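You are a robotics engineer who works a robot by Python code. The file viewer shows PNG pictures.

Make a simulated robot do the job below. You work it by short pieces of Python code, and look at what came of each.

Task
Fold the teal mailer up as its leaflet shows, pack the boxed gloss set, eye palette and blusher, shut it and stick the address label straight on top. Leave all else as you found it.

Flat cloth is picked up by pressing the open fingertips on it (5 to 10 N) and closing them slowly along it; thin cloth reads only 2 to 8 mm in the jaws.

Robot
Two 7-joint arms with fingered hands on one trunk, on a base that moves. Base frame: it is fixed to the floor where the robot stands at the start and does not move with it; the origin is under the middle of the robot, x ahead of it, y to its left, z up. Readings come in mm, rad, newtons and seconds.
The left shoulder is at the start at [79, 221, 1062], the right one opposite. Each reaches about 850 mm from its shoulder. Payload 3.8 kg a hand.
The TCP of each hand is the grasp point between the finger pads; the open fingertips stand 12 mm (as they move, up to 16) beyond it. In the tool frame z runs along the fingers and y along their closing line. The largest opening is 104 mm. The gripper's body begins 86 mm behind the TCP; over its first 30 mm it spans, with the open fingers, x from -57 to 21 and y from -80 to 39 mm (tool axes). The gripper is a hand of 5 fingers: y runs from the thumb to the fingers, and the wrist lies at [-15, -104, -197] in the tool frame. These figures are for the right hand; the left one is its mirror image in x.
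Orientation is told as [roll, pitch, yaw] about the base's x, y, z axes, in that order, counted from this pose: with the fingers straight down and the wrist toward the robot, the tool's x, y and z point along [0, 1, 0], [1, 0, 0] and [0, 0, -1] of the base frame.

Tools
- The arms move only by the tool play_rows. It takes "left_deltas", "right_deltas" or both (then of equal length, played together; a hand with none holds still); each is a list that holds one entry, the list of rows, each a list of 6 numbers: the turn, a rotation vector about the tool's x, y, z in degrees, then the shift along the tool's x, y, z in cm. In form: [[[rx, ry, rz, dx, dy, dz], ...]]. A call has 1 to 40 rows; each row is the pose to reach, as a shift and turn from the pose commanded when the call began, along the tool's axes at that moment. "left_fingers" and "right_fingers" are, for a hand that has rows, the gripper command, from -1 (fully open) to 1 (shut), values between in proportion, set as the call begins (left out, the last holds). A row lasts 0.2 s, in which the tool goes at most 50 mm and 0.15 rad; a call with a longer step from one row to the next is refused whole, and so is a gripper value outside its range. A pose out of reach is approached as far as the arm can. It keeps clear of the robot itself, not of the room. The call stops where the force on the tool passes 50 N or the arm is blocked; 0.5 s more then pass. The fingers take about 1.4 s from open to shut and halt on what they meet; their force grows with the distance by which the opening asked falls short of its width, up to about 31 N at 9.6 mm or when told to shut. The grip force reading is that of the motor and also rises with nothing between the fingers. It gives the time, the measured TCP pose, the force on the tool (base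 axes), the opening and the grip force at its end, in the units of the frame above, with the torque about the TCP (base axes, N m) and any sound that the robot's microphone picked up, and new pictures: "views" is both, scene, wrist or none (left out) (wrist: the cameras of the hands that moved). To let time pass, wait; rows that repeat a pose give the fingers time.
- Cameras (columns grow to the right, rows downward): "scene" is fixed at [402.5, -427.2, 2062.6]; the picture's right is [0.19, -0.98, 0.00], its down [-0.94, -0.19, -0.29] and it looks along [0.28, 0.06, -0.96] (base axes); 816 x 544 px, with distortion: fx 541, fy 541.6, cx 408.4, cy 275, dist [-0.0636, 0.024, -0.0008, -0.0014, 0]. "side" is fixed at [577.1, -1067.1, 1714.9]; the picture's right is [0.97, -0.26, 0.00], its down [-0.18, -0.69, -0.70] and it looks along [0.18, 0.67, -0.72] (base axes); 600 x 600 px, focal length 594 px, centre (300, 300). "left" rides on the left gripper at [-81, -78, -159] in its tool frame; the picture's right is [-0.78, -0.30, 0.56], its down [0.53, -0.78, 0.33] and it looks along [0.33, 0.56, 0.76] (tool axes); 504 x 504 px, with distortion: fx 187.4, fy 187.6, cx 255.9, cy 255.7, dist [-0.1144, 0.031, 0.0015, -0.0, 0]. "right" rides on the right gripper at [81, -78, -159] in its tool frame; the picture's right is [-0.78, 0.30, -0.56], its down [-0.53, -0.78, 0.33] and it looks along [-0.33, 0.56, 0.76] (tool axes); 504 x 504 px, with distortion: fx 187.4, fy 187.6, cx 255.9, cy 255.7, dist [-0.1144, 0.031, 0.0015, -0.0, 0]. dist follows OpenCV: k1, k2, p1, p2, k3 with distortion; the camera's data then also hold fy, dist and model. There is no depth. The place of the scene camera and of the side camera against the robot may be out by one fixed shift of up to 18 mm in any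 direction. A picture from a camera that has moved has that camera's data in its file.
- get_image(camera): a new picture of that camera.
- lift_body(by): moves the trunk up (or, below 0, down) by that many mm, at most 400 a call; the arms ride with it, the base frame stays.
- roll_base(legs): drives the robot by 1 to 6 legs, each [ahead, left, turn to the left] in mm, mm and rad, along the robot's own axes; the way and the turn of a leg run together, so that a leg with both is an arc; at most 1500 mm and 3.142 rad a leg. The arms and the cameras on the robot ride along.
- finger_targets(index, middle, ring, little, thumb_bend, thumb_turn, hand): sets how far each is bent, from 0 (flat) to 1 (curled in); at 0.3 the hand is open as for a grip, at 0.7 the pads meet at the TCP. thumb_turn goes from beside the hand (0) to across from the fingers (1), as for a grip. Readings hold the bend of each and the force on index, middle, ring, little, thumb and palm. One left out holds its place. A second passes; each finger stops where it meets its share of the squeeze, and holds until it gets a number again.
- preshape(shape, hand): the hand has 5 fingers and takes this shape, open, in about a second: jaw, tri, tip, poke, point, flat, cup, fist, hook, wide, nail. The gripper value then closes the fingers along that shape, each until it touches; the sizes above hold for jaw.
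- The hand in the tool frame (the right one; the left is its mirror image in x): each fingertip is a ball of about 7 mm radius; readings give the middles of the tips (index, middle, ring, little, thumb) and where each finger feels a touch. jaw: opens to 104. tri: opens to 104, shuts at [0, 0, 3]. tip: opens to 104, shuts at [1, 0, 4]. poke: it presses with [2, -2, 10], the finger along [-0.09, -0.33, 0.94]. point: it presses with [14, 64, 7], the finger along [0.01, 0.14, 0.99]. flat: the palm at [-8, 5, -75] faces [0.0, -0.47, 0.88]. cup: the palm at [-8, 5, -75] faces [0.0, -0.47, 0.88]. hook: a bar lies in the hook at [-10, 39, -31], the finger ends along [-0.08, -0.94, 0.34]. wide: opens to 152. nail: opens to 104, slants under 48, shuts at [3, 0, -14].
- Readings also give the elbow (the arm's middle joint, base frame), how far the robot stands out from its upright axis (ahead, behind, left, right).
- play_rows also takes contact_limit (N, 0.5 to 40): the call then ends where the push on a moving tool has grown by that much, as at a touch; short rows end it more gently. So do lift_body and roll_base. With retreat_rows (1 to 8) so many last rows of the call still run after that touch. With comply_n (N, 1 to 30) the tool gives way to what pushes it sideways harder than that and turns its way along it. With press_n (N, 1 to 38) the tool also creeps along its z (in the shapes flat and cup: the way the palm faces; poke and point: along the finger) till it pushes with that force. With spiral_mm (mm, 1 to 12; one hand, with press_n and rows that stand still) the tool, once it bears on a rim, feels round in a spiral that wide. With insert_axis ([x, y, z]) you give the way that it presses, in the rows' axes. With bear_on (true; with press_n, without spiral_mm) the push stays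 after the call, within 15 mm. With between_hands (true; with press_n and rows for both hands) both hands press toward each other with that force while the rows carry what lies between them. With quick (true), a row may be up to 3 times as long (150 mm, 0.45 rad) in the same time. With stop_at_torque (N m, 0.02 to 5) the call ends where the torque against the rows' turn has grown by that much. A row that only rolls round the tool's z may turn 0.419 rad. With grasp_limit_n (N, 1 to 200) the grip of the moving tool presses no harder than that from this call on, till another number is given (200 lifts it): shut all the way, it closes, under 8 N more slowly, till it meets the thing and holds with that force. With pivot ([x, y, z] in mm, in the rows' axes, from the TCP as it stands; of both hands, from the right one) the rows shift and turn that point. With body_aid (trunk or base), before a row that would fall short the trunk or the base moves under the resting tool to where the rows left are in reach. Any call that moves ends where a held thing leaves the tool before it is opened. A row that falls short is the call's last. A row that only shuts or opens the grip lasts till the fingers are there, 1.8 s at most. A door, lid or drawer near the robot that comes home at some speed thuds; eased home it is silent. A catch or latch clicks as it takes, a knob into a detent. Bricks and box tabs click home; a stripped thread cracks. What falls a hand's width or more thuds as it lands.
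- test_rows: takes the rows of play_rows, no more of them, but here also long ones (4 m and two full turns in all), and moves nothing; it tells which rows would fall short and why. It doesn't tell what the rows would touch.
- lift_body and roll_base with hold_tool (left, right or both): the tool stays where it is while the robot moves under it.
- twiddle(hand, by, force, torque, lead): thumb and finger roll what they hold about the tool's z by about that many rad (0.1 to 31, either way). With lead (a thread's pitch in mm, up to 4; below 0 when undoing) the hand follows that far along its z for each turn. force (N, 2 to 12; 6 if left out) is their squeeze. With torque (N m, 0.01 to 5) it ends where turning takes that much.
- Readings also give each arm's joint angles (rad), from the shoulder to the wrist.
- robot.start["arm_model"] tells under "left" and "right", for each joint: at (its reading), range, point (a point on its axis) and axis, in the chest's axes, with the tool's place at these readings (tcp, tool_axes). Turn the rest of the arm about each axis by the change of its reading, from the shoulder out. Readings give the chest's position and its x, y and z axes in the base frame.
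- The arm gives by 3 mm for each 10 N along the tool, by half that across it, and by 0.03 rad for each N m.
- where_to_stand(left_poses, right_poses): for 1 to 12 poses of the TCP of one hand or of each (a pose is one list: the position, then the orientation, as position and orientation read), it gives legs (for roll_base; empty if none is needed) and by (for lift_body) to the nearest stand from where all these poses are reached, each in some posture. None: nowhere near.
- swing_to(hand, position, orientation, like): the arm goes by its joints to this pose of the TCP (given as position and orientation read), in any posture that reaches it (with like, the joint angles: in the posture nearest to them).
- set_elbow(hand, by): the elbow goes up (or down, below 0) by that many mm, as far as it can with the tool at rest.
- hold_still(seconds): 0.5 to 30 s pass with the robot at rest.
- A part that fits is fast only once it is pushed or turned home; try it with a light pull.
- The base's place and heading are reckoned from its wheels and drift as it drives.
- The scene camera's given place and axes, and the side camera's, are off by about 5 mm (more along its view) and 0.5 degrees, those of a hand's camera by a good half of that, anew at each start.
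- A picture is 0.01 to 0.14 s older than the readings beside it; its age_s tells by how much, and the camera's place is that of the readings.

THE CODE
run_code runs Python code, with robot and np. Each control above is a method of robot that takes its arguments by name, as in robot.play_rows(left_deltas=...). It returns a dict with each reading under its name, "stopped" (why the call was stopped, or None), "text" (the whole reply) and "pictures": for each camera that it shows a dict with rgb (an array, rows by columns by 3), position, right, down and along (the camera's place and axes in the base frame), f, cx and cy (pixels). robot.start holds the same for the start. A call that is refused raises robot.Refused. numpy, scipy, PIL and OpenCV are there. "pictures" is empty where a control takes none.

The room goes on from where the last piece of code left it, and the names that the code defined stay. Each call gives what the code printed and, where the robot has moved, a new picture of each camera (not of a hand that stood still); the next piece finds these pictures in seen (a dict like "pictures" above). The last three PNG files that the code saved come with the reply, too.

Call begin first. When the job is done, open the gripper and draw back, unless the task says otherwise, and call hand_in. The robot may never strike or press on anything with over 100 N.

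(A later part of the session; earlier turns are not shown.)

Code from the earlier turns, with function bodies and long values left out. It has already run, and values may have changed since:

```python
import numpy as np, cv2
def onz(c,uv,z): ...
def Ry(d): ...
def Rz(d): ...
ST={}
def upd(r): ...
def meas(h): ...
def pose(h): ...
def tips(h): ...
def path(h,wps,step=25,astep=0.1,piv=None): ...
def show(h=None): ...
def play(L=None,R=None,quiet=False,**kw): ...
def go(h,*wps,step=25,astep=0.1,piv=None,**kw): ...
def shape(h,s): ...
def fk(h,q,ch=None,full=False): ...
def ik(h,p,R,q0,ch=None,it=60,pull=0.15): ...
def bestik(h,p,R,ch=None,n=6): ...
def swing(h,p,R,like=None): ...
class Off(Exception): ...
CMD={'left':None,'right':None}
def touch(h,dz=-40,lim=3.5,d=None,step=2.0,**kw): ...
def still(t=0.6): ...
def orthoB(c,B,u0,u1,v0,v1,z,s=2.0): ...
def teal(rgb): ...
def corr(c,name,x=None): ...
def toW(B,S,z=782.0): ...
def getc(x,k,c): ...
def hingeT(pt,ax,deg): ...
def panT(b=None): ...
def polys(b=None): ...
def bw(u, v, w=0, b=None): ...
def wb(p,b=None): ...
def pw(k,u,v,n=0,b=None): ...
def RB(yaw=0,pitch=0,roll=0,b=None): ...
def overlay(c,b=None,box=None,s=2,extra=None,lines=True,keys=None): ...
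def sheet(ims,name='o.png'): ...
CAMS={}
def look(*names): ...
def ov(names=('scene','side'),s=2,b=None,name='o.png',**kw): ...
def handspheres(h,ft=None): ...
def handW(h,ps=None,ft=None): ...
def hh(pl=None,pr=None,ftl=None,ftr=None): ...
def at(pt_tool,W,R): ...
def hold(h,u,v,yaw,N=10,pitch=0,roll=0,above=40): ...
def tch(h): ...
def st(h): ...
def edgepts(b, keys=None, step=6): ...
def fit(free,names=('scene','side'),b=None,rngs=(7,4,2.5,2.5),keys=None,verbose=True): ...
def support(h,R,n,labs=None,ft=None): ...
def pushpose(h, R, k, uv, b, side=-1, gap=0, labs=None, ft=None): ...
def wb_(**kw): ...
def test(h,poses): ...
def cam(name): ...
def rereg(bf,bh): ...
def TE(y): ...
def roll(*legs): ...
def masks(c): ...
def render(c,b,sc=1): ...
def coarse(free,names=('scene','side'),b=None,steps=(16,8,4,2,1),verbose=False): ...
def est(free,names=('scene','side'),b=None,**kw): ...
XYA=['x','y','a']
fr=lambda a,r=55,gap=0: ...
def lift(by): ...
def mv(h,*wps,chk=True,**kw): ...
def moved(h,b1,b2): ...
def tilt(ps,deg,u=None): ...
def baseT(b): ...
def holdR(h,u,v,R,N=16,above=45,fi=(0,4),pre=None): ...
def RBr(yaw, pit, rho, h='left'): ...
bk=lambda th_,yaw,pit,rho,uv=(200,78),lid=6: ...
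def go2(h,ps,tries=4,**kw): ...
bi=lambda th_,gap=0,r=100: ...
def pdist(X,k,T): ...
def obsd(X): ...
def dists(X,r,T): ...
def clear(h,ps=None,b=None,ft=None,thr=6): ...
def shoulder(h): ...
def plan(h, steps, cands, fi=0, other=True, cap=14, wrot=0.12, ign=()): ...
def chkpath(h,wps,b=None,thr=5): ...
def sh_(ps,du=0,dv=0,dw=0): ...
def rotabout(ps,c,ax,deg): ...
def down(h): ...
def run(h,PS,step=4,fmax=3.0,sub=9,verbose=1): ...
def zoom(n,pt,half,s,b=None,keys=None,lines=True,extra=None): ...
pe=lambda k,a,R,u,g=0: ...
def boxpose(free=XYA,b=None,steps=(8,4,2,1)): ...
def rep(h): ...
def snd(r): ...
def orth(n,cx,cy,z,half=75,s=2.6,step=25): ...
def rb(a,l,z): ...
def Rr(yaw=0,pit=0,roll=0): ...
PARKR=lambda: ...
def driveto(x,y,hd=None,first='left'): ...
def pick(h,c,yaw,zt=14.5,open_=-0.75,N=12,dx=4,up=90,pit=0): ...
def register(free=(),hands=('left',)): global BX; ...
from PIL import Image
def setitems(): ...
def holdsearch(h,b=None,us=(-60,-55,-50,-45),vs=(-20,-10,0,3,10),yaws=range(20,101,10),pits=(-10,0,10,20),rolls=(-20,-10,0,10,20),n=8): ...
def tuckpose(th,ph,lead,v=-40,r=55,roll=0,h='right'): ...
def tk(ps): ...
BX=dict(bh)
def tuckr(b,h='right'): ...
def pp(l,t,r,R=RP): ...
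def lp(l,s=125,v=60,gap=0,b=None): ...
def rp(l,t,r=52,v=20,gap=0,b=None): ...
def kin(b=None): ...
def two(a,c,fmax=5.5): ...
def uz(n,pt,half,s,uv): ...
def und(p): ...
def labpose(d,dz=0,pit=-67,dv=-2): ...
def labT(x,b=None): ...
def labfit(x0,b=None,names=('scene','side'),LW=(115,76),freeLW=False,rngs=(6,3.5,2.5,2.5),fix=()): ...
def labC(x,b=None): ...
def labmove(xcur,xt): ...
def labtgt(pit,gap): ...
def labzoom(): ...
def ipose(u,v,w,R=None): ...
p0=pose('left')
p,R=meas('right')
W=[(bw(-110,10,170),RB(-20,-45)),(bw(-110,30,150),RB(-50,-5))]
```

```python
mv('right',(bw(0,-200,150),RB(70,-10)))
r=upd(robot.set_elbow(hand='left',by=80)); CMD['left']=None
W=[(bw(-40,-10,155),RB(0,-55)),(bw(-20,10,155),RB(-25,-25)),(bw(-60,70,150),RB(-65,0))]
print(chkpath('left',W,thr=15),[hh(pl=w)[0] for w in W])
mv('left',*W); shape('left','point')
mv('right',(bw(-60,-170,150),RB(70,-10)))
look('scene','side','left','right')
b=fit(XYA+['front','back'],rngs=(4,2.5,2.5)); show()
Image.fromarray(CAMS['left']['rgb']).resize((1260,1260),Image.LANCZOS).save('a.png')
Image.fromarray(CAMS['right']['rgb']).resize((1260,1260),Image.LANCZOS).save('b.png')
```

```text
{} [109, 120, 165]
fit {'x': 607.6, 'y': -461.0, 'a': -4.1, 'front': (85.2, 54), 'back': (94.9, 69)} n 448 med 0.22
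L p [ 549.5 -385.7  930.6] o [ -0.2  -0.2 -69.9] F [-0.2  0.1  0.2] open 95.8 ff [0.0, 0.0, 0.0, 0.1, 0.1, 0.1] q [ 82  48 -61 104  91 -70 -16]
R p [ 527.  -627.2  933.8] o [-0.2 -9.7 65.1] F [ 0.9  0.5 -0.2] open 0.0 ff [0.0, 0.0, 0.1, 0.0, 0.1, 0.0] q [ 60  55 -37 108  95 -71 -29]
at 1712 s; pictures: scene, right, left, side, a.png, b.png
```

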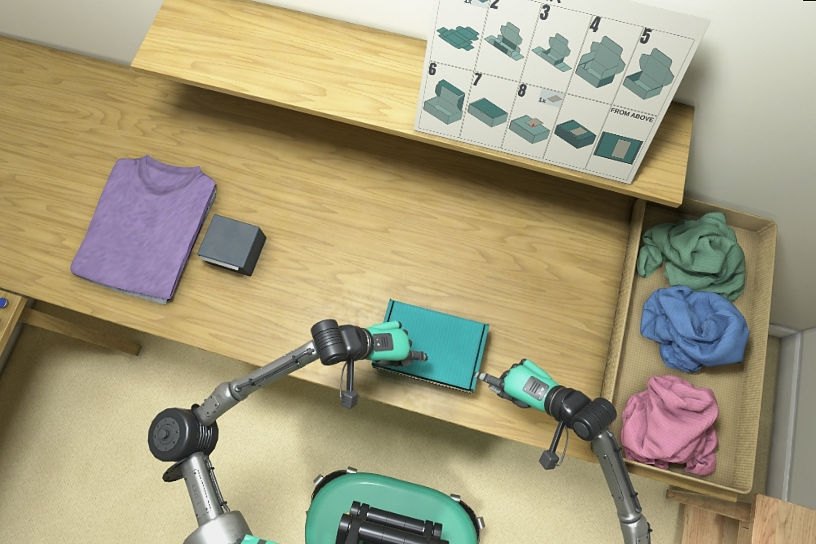

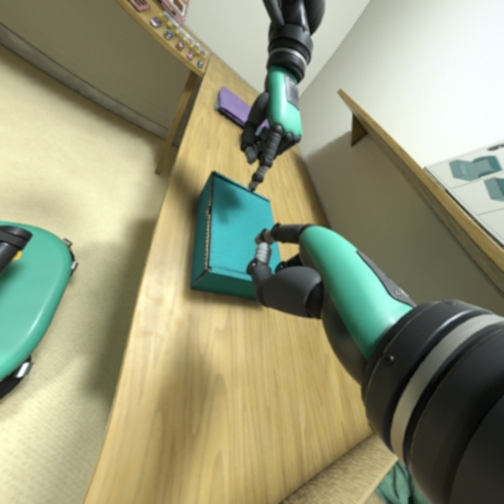

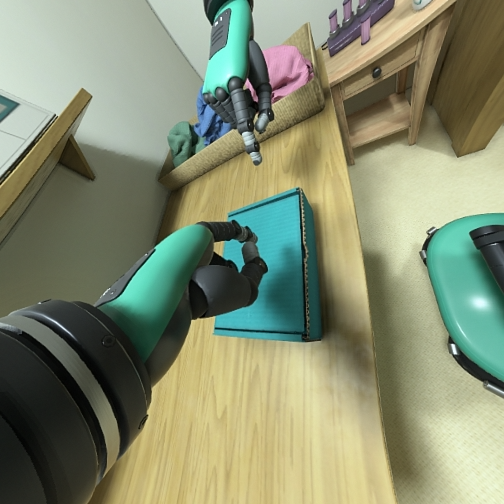

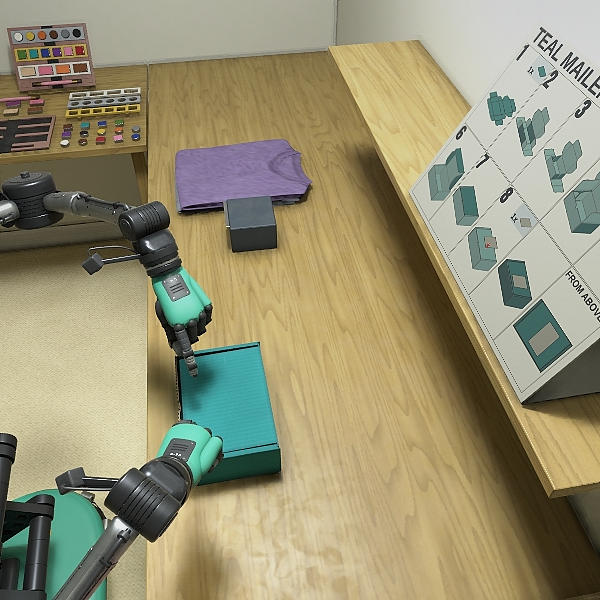

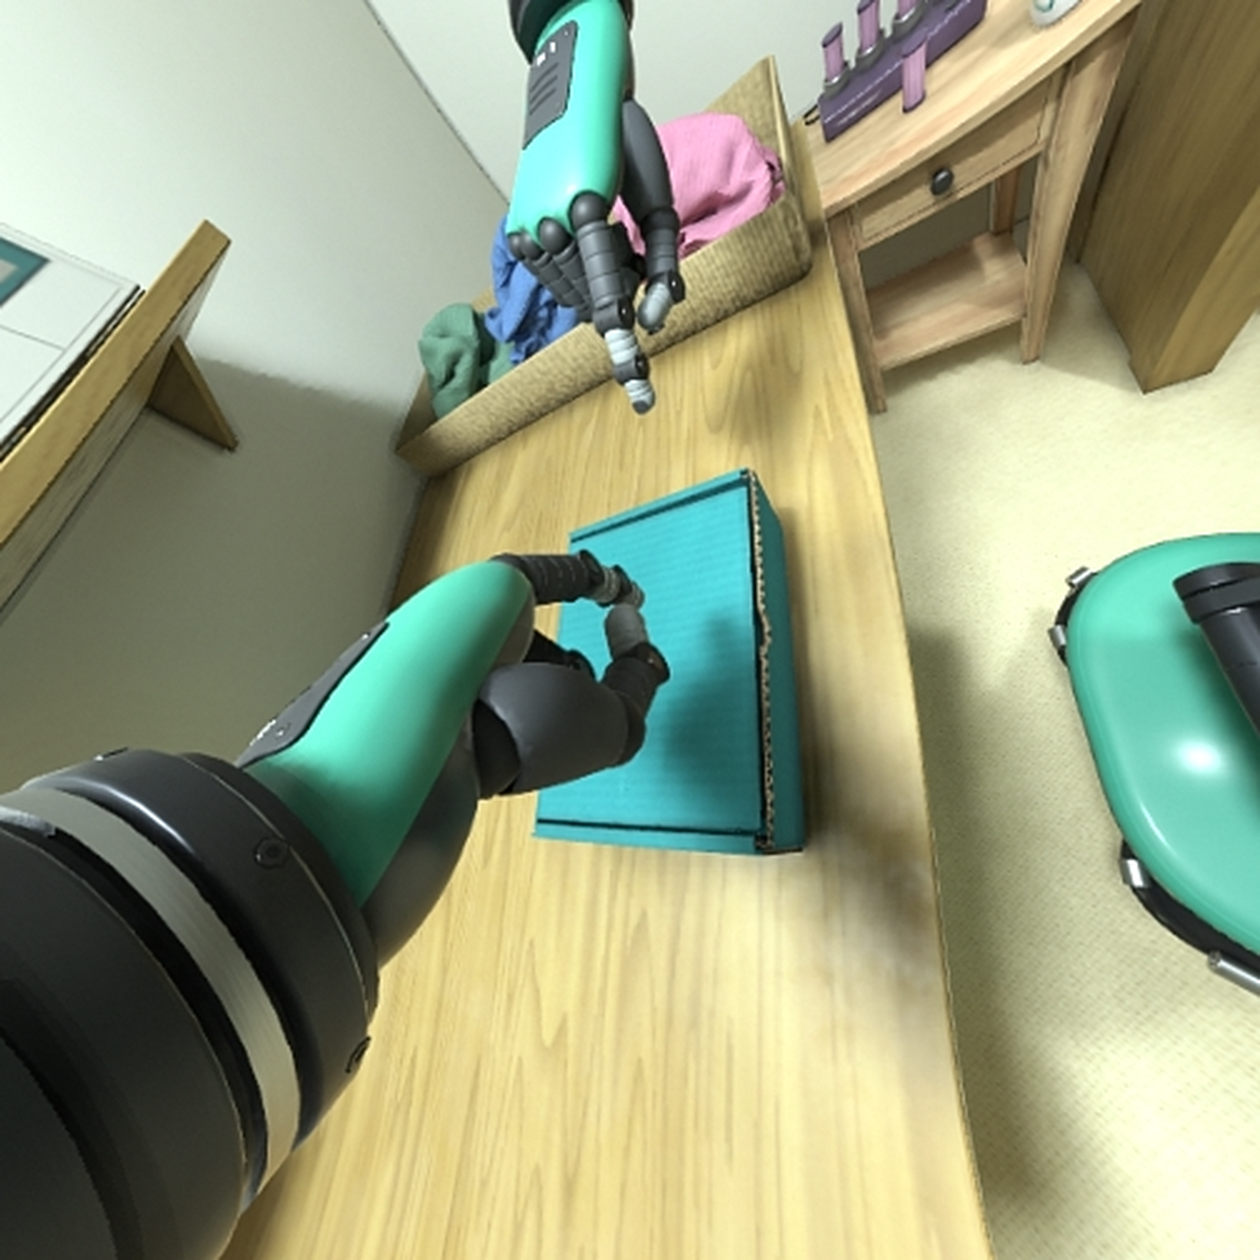

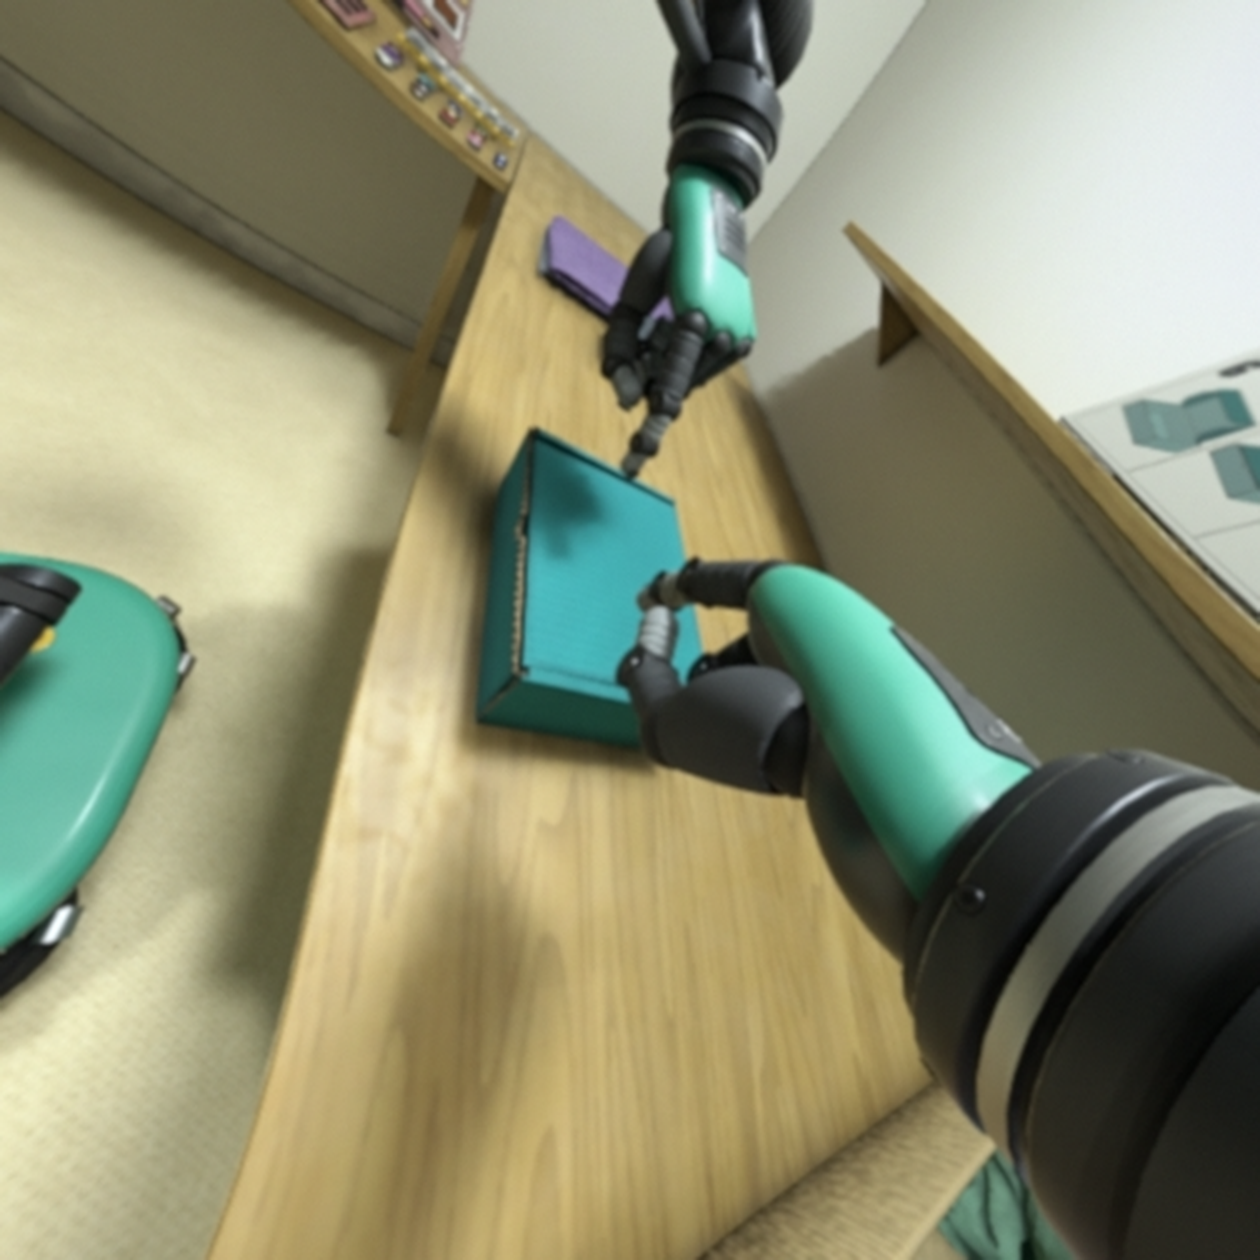

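```python
RLn=RB(-60,0,0)
def lpose(u,v,w,R=None):
    R=RLn if R is None else R; return (bw(u,v,w)-R@np.array(ST['left_fingertips'][0]),R)
mv('left',lpose(-80,25,115))
RI=RB(75,-10,5)
W=[ipose(40,-60,130),ipose(42,-30,92)]
print([hh(pr=w) for w in W],test('right',path('right',W,40,0.2)).split('\n')[0])
mv('right',*W,step=15)
r=touch('right',-14,lim=3.5); st('right')
r=play(R=[pose('right')]*5,press_n=8,quiet=True,insert_axis=list(map(float,RI.T@[0,0,-1]))); st('right')
look('left'); im0=zoom('left',bw(-80,0,72),45,8,BX,lines=False)
p0=pose('right')
r=play(R=[sh_(p0,d,0,0) for d in np.linspace(1,11,8)],press_n=8,bear_on=True,quiet=True,insert_axis=list(map(float,RI.T@[0,0,-1]))); st('right')
look('left','scene','side'); sheet([im0,zoom('left',bw(-80,0,72),45,8,BX,lines=False)],'a.png')
zoom('scene',bw(0,0,75),70,7,BX,lines=True,keys=['lid','front','outL','outR']).save('b.png')
```

```text
[(132, 't0', 't0'), (120, 't0', 'f0')] every row is in reach
R tips [[41.5, -28.6, 82.4], [31.2, -64.6, 102.3]] F [ 0.2 -0.4  2.6] ff [2.9, 0.0, 0.0, 0.0, 0.0, 0.0] touch {0: array([ 42.1, -28.9,  76.5])}
R tips [[42.5, -28.6, 79.4], [32.0, -63.6, 100.1]] F [ 0.2 -0.5  7.2] ff [7.0, 0.1, 0.1, 0.1, 0.1, 0.1] touch {0: array([ 43.3, -28.1,  74.4])}
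R tips [[51.0, -29.4, 80.7], [41.8, -63.7, 101.9]] F [-4.5  0.4  9. ] ff [8.5, 0.0, 0.0, 0.0, 0.1, 0.1] touch {0: array([ 52.7, -28.3,  77.3])}
at 1722 s; pictures: scene, right, left, side, a.png, b.png
```

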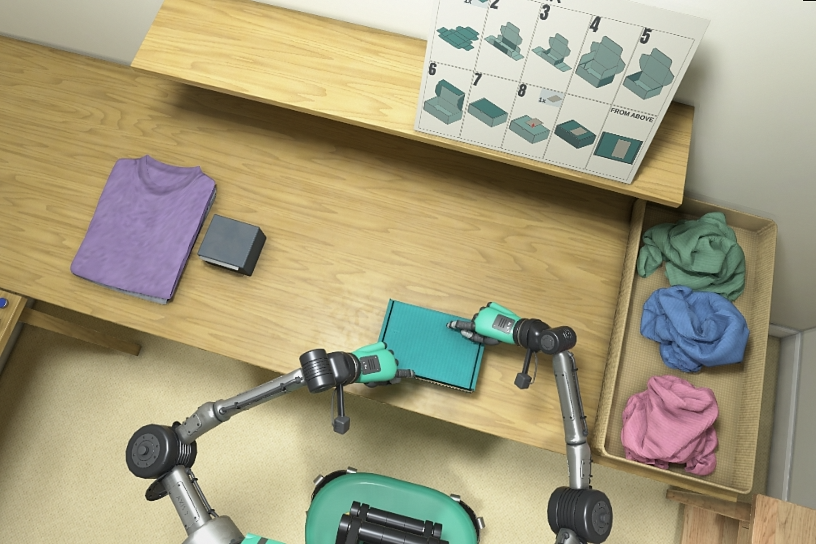

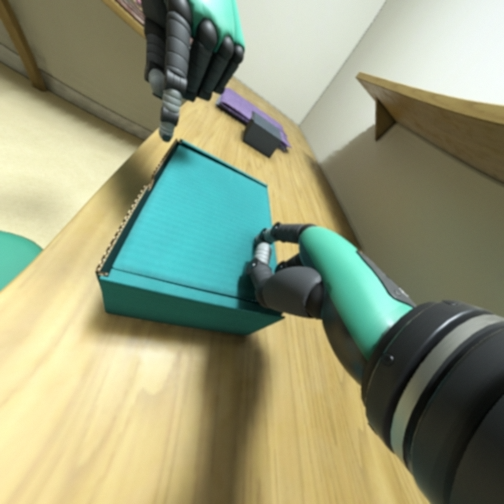

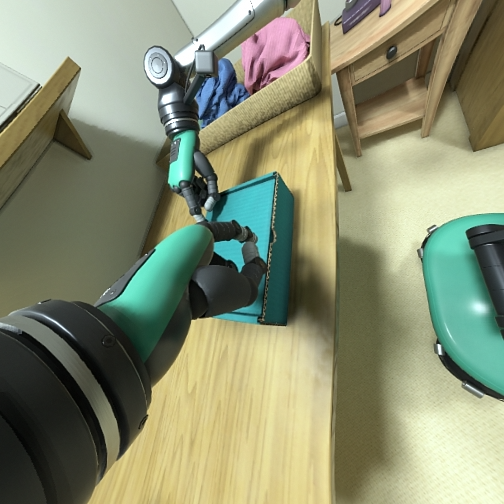

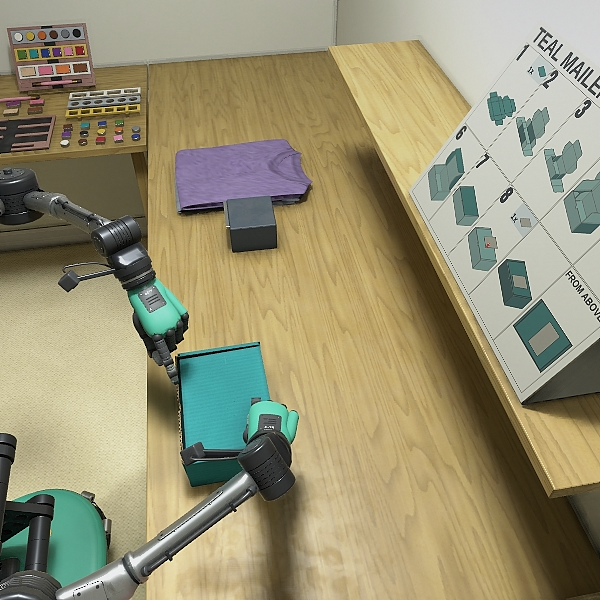

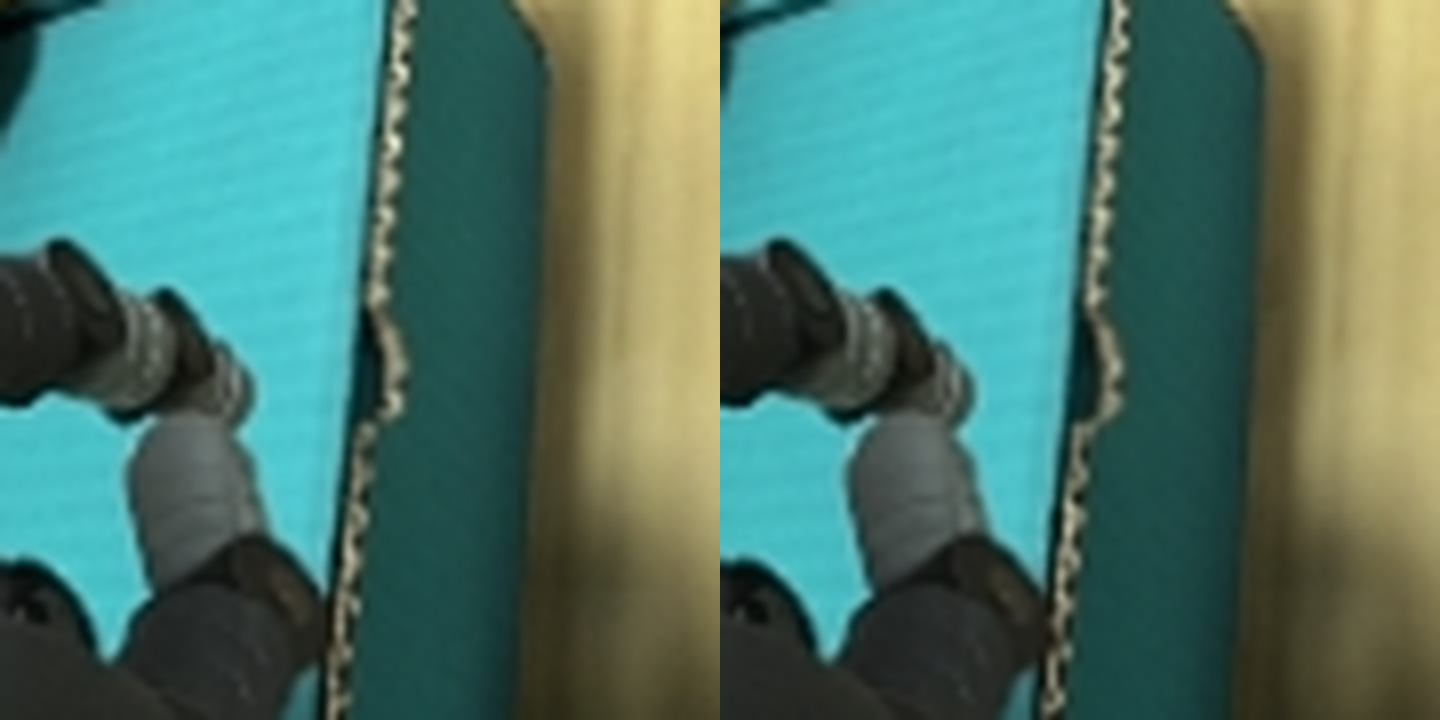

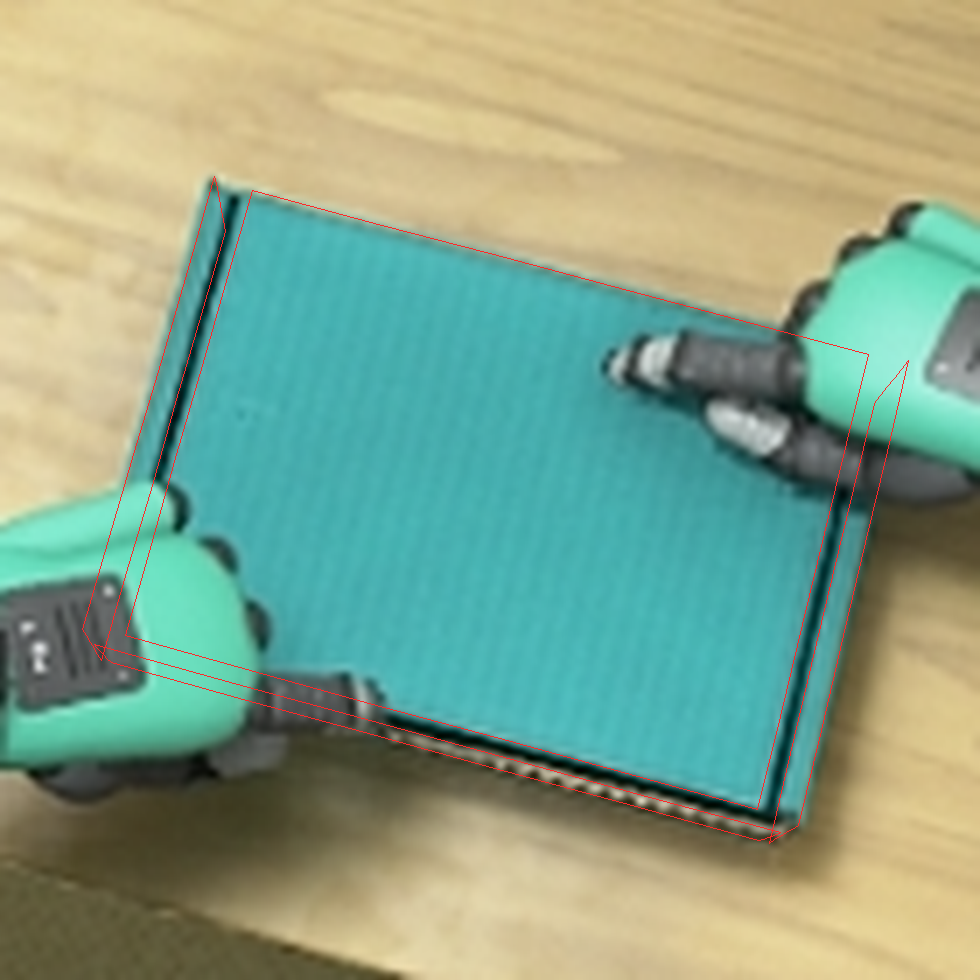

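```python
zt=bw(0,0,75)[2]
for p_ in [(1093-720,305),(1083-720,425),(1070-720,360)]:
    print(np.round(wb(onz(CAMS['left'],uz('left',bw(-80,0,72),45,8,p_),zt)),1))
def probe(h,d,n,thr=1.5,step=1.5):
    for i in range(n):
        go2(h,sh_(pose(h),*(np.array(d)*step)),step=2)
        if max(ST[h+'_finger forces'])>thr: break
    st(h)
mv('left',lpose(-86,0,92),step=8)
probe('left',(0,0,-1),20)
look('left','right'); sheet([zoom('left',bw(-80,0,72),45,8,BX,lines=False),zoom('right',bw(-80,0,72),45,8,BX,lines=False)],'a.png')
```

```text
[-80.9 -10.5  75. ]
[-81.6  12.7  75. ]
[-77.4  -0.3  75. ]
L tips [[-85.0, 0.7, 69.2], [-105.9, 26.3, 96.1]] F [-0.3  0.3  2.3] ff [3.0, 0.1, 0.0, 0.0, 0.0, 0.0] touch {0: array([-81.6,  -4.4,  64.9])}
at 1732 s; pictures: scene, left, side, a.png
```

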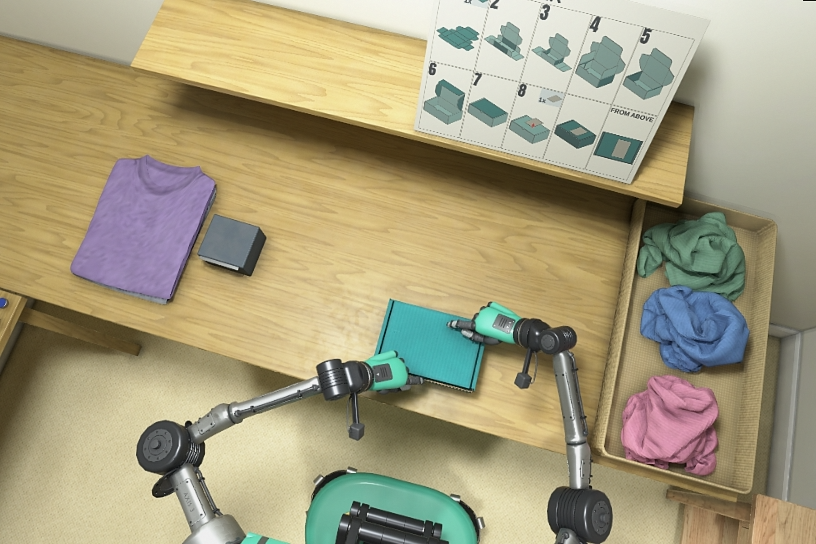

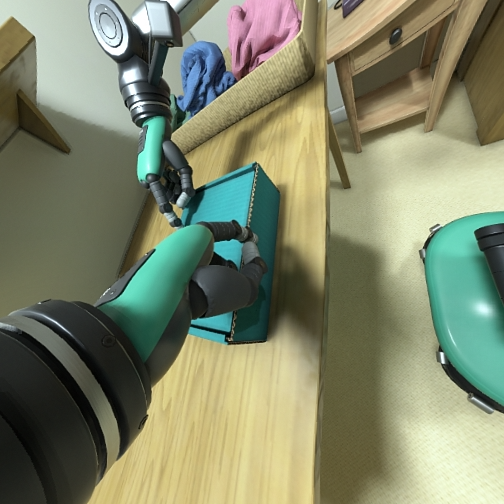

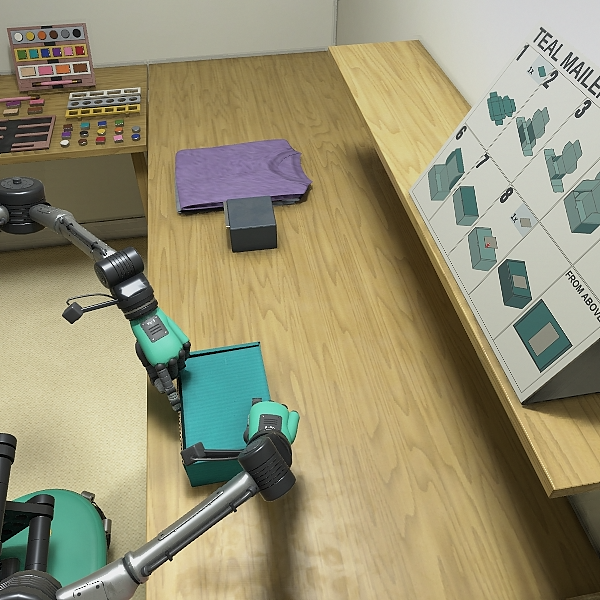

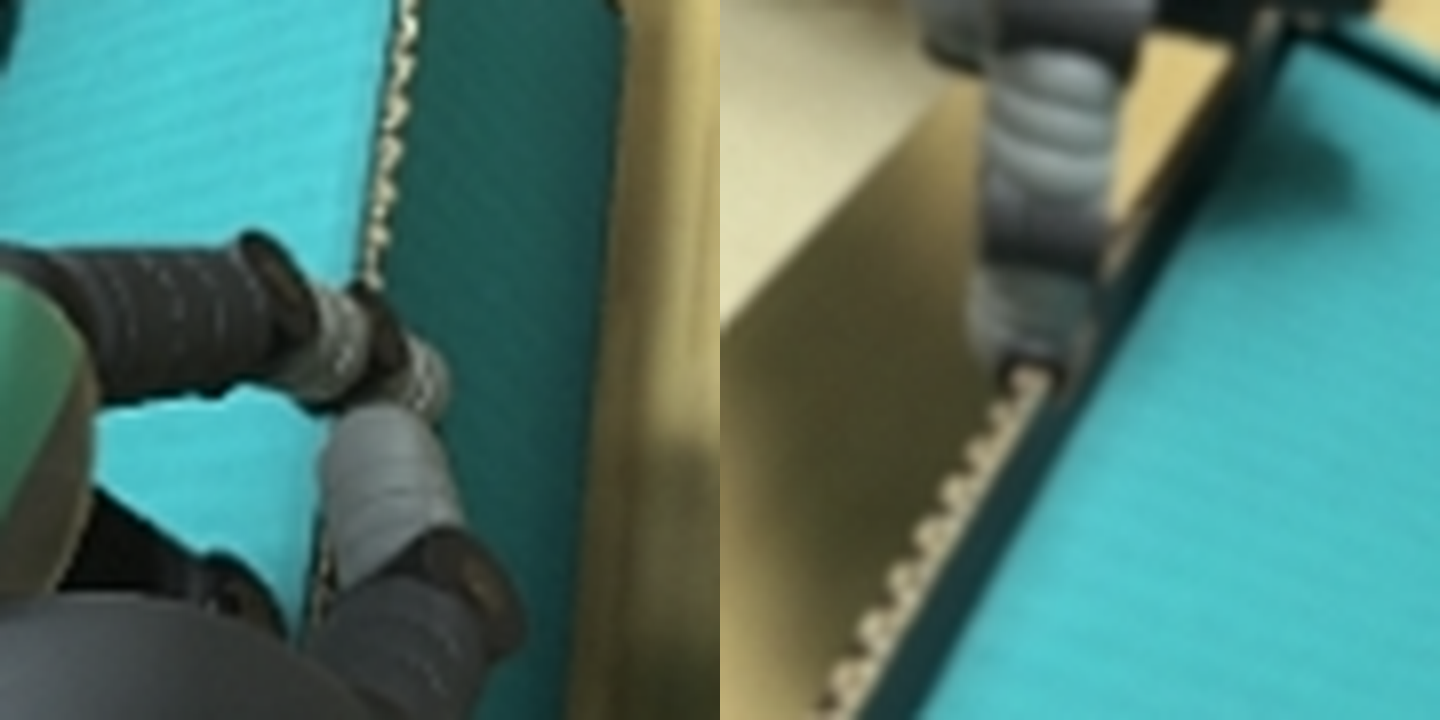

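```python
go2('left',sh_(pose('left'),0,1.5,0.8),step=2); st('left')
p,R=meas('right'); CMD['right']=None
go2('right',(p+[0,0,25],R),step=5)
shr=shoulder('right'); res=[]
for y in (60,70,80,90):
  for pt in (15,5,-5):
    for rl in (0,8,16,24):
        R=RB(y,pt,rl); ps=pushpose('right',R,'back',(77.8+60,-8),BX,labs=['t0'])
        c={k:d for k,d in clear('right',ps,BX,thr=25).items() if k[-2:] not in('t0','f0')}
        res.append((min(c.values(),default=25),clear('right',ps,BX,thr=25).get('back:f0'),round(np.linalg.norm(ps[0]+R@[-15,-104,-197]-shr)),y,pt,rl))
for x in sorted([x for x in res if x[2]<595],reverse=True)[:6]: print(x)
print(sorted(res,key=lambda x:x[2])[:3])
```

```text
L tips [[-85.6, 1.5, 67.9], [-106.1, 27.6, 94.7]] F [-0.2 -0.   0.3] ff [0.3, 0.1, 0.0, 0.0, 0.1, 0.1] touch {0: array([-82.3,  -2.9,  63. ])}
(12, 1, 579, 60, 15, 0)
(7, 1, 575, 60, 5, 8)
(7, 0, 578, 70, 5, 0)
(7, 0, 554, 60, 5, 0)
(2, 0, 590, 70, -5, 8)
(2, 0, 558, 60, -5, 8)
[(2, -1, 536, 60, -5, 0), (7, 0, 554, 60, 5, 0), (2, 0, 558, 60, -5, 8)]
at 1734 s; pictures: scene, right, left, side
```

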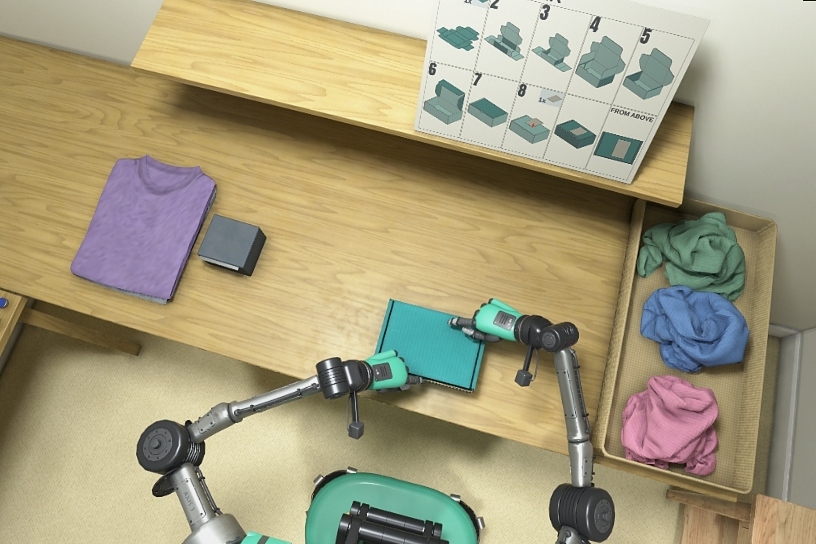

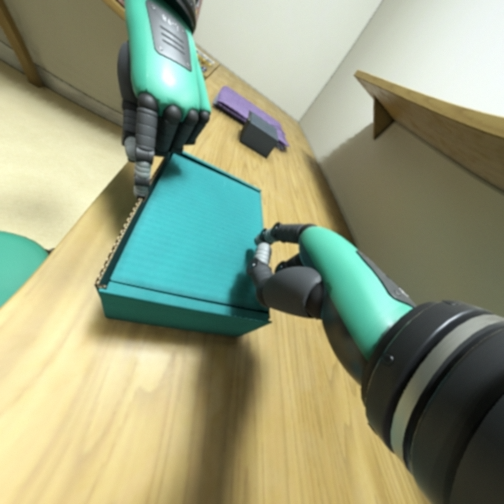

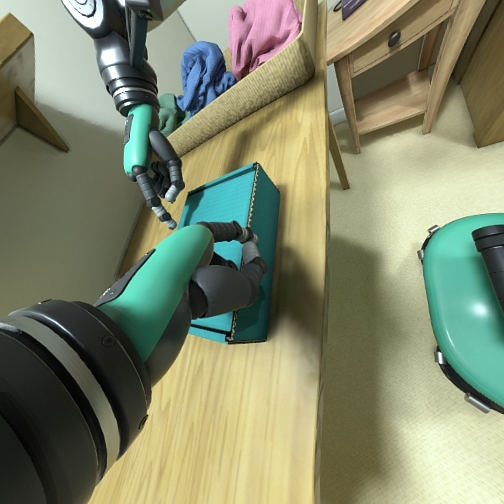

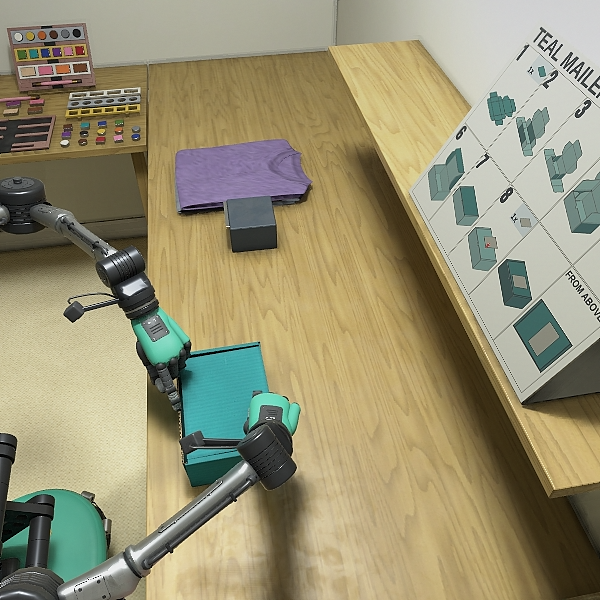

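```python
RBr=RB(62,10,3); pb=pushpose('right',RBr,'back',(77.8+60,-8),BX,labs=['t0'])
W=[sh_(pb,8,0,45),sh_(pb,6,0,0)]
print(chkpath('right',W,thr=6),test('right',path('right',W,30,0.15)).split('\n')[0])
mv('right',W[0],step=12); r=go('right',W[1],step=5,contact_limit=4); 
probe('right',(-1,0,0),8,thr=0.3,step=1.2)
A=Rz(BX['a']); RL2=A@Ry(-15)@A.T@RLn
go2('left',lpose(-86,2,69.5,RL2),step=3,astep=0.04,piv=np.array(ST['left_fingertips'][0])); st('left')
probe('left',(1,0,0),10,thr=3.5,step=1.2); st('right')
```

```text
{'back:t0': 6} every row is in reach
R tips [[82.8, -8.1, 62.3], [68.3, -29.5, 95.0]] F [ 0.5 -0.2  0.4] ff [0.9, 0.0, 0.1, 0.0, 0.1, 0.0] touch {0: array([76.2, -7.3, 62.2])}
L tips [[-85.1, 2.0, 70.4], [-110.9, 28.1, 90.8]] F [-1.1 -0.3  0.4] ff [1.1, 0.0, 0.0, 0.0, 0.0, 0.1] touch {0: array([-81.7,   5. ,  65.7])}
L tips [[-82.9, 1.9, 69.2], [-108.7, 28.3, 89.8]] F [-2.  -0.2  2.8] ff [3.7, 0.1, 0.0, 0.1, 0.0, 0.0] touch {0: array([-80.8,  -1.6,  64.2])}
R tips [[82.6, -7.7, 62.0], [68.4, -29.2, 95.2]] F [2.3 0.6 0.2] ff [1.7, 0.0, 0.1, 0.0, 0.0, 0.1] touch {0: array([77.2, -7.3, 64.7])}
at 1744 s; pictures: scene, right, left, side
```

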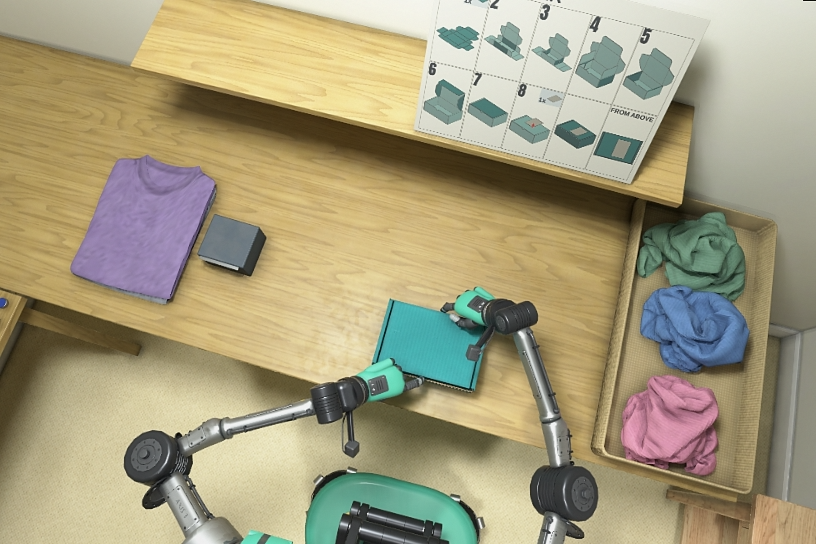

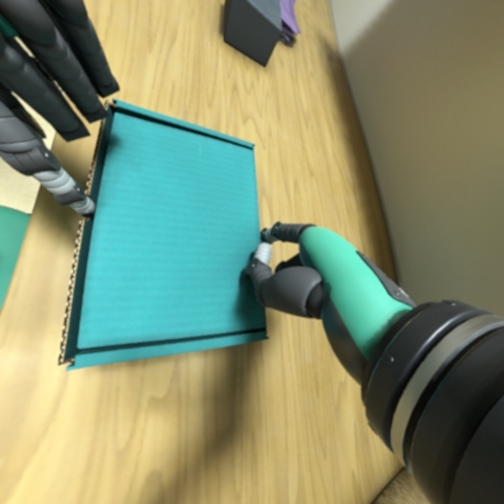

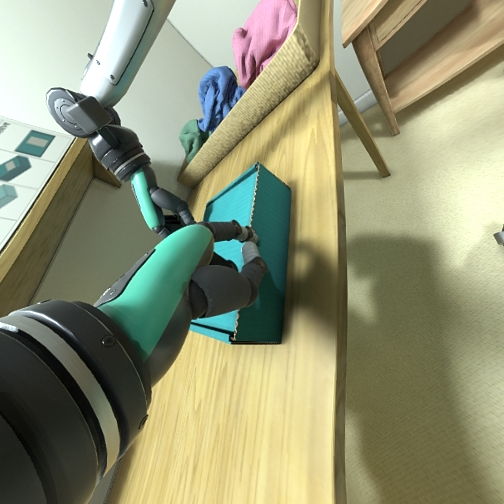

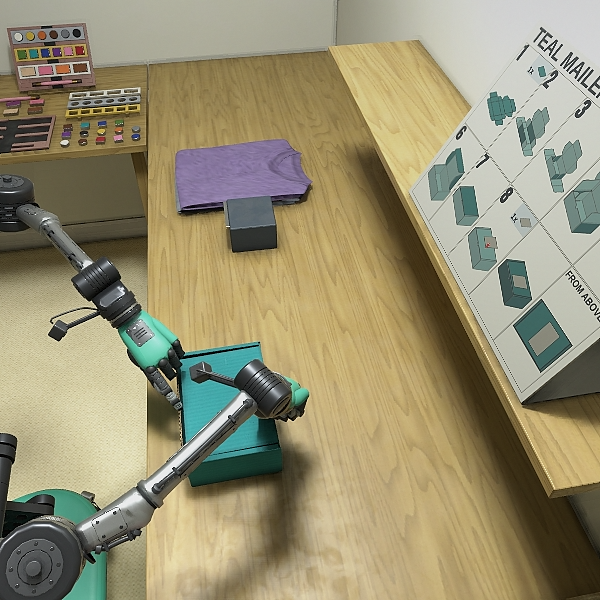

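```python
go2('left',sh_(pose('left'),0,0,2.0),step=2); st('left')
probe('left',(1,0,0.05),10,thr=6,step=1.2); st('right')
for i in range(6):
    go2('left',sh_(pose('left'),0.3,0,2.5),step=1.5); st('left')
st('right')
look('scene','side','left','right'); sheet([zoom('left',bw(-80,0,72),60,6,BX,lines=False),zoom('right',bw(-80,0,72),60,6,BX,lines=False)],'a.png')
```

```text
L tips [[-82.5, 2.4, 72.2], [-107.6, 28.1, 93.2]] F [-0.6 -1.8  0.1] ff [1.3, 0.1, 0.1, 0.0, 0.0, 0.1] touch {0: array([-76.5,   0.2,  68.8])}
L tips [[-76.8, 2.1, 72.0], [-102.3, 27.2, 92.5]] F [-7.1  0.5 -0.4] ff [6.8, 0.0, 0.1, 0.0, 0.0, 0.0] touch {0: array([-70.3,  -2.1,  67.7])}
R tips [[88.1, -8.3, 62.9], [71.8, -30.4, 95.6]] F [ 5.7 -0.3 -0.5] ff [6.3, 0.0, 0.1, 0.1, 0.0, 0.0] touch {0: array([82.2, -7.5, 65.3])}
L tips [[-78.7, 3.7, 74.5], [-104.3, 28.9, 95.0]] F [-7.   0.3 -0.3] ff [7.1, 0.1, 0.0, 0.1, 0.0, 0.1] touch {0: array([-72.8,  -1.5,  70.2])}
L tips [[-76.8, 3.4, 76.1], [-102.4, 28.5, 96.7]] F [-7.7  0.1 -0.2] ff [7.9, 0.0, 0.0, 0.0, 0.0, 0.1] touch {0: array([-69.6,  -1.7,  72.4])}
L tips [[-76.3, 2.1, 78.8], [-101.9, 27.2, 99.2]] F [-8.   0.2 -0.3] ff [7.9, 0.0, 0.0, 0.1, 0.0, 0.0] touch {0: array([-70.2,  -1.9,  75.3])}
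L tips [[-77.8, 4.1, 81.4], [-103.4, 29.2, 101.8]] F [-7.9  1.1 -0.1] ff [7.7, 0.1, 0.1, 0.0, 0.1, 0.0] touch {0: array([-70.6,  -0.7,  77.3])}
L tips [[-76.5, 0.4, 86.7], [-102.6, 27.8, 105.8]] F [-8.7  0.3 -0.3] ff [8.9, 0.0, 0.1, 0.0, 0.0, 0.0] touch {0: array([-69.5,  -4.2,  82.7])}
L tips [[-77.6, 0.6, 86.9], [-102.9, 27.6, 106.7]] F [-8.5 -0.5  0.5] ff [8.6, 0.0, 0.1, 0.0, 0.1, 0.0] touch {0: array([-71. ,  -1.9,  82. ])}
R tips [[87.1, -10.2, 61.4], [71.9, -32.4, 94.7]] F [ 8. -0.  0.] ff [8.5, 0.0, 0.1, 0.0, 0.1, 0.0] touch {0: array([83. , -9.9, 65.3])}
at 1754 s; pictures: scene, left, side, a.png
```

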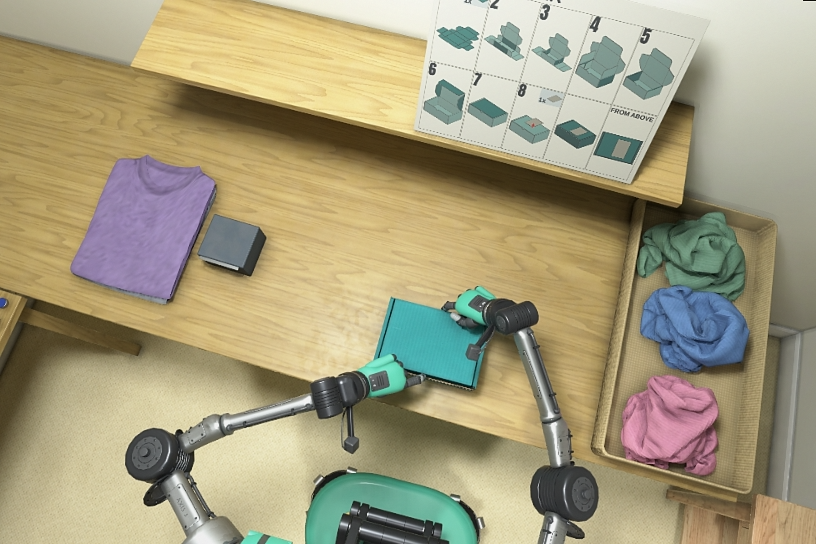

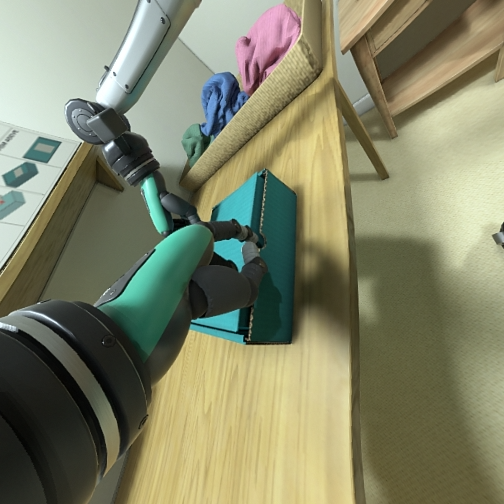

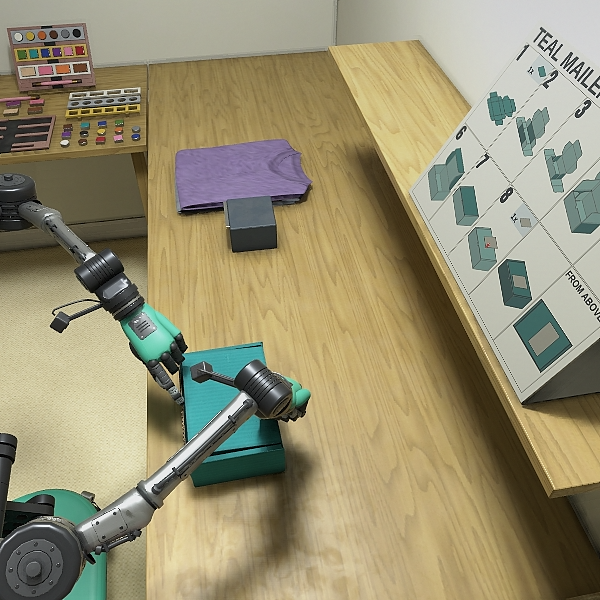

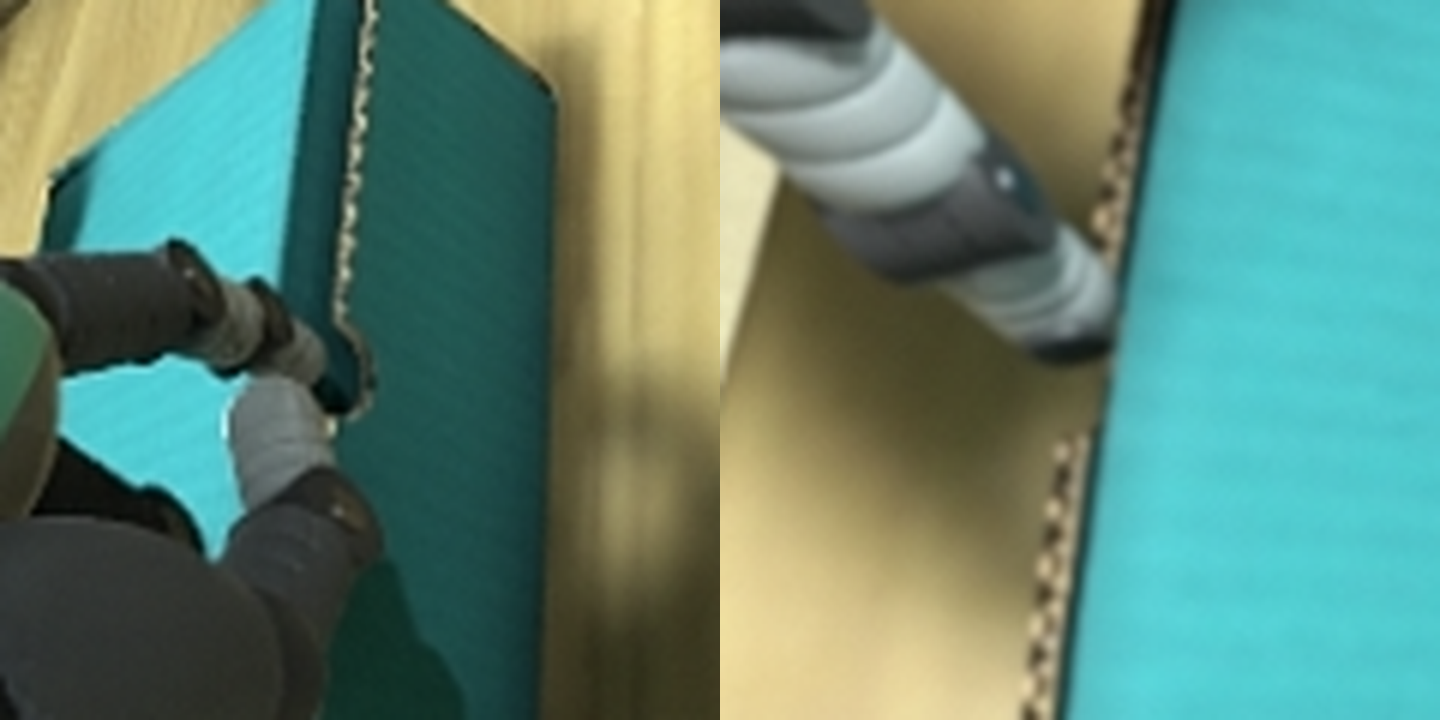

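```python
Hh=np.array([81.,75.])
def arc(e1,F=6,de=2.0):
    while True:
        c=wb(tips('left')[0]); cmd=wb(pose('left')[0]+pose('left')[1]@np.array(ST['left_fingertips'][0]))
        d=cmd[[0,2]]-Hh; rad=np.linalg.norm(d); e=np.degrees(np.arctan2(d[1],-d[0])); f=ST['left_finger forces'][0]
        if e>=e1: break
        if f<1 or f>12: print('force',f); break
        rad+=np.clip((f-F)*0.5,-1.2,1.2); e+=de
        t=Hh+rad*np.array([-np.cos(np.radians(e)),np.sin(np.radians(e))])
        r=go2('left',sh_(pose('left'),t[0]-cmd[0],0,t[1]-cmd[2]),step=2)
        print(round(e),round(rad),ST['left_finger forces'][0],ST['right_finger forces'][0],r.get('heard') or '',end=' | ')
        if r['stopped']: break
    print()
print(test('left',path('left',[sh_(pose('left'),12,0,45),sh_(pose('left'),38,0,90)],20,0.1)).split('\n')[0])
arc(38)
look('scene','side','left','right'); sheet([zoom('left',bw(-60,0,80),80,4.5,BX,lines=False),zoom('side',bw(-20,0,80),90,4,BX,lines=False)],'a.png')
```

```text
every row is in reach
7 156 7.5 8.0  | 9 156 7.4 7.9  | 11 156 7.2 7.5  | 12 157 6.2 7.0  | 15 157 6.5 5.9  | 17 158 5.9 5.9  | 19 158 6.0 5.7  | 21 158 5.6 5.5  | 23 157 5.7 5.2  | 25 157 5.9 5.3  | 27 158 7.6 5.5  | 29 158 6.8 5.5  | 31 158 7.2 5.3  | 33 159 6.2 3.0  | 35 160 0.0 0.0  | force 0.0
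at 1770 s; pictures: scene, left, side, a.png
```

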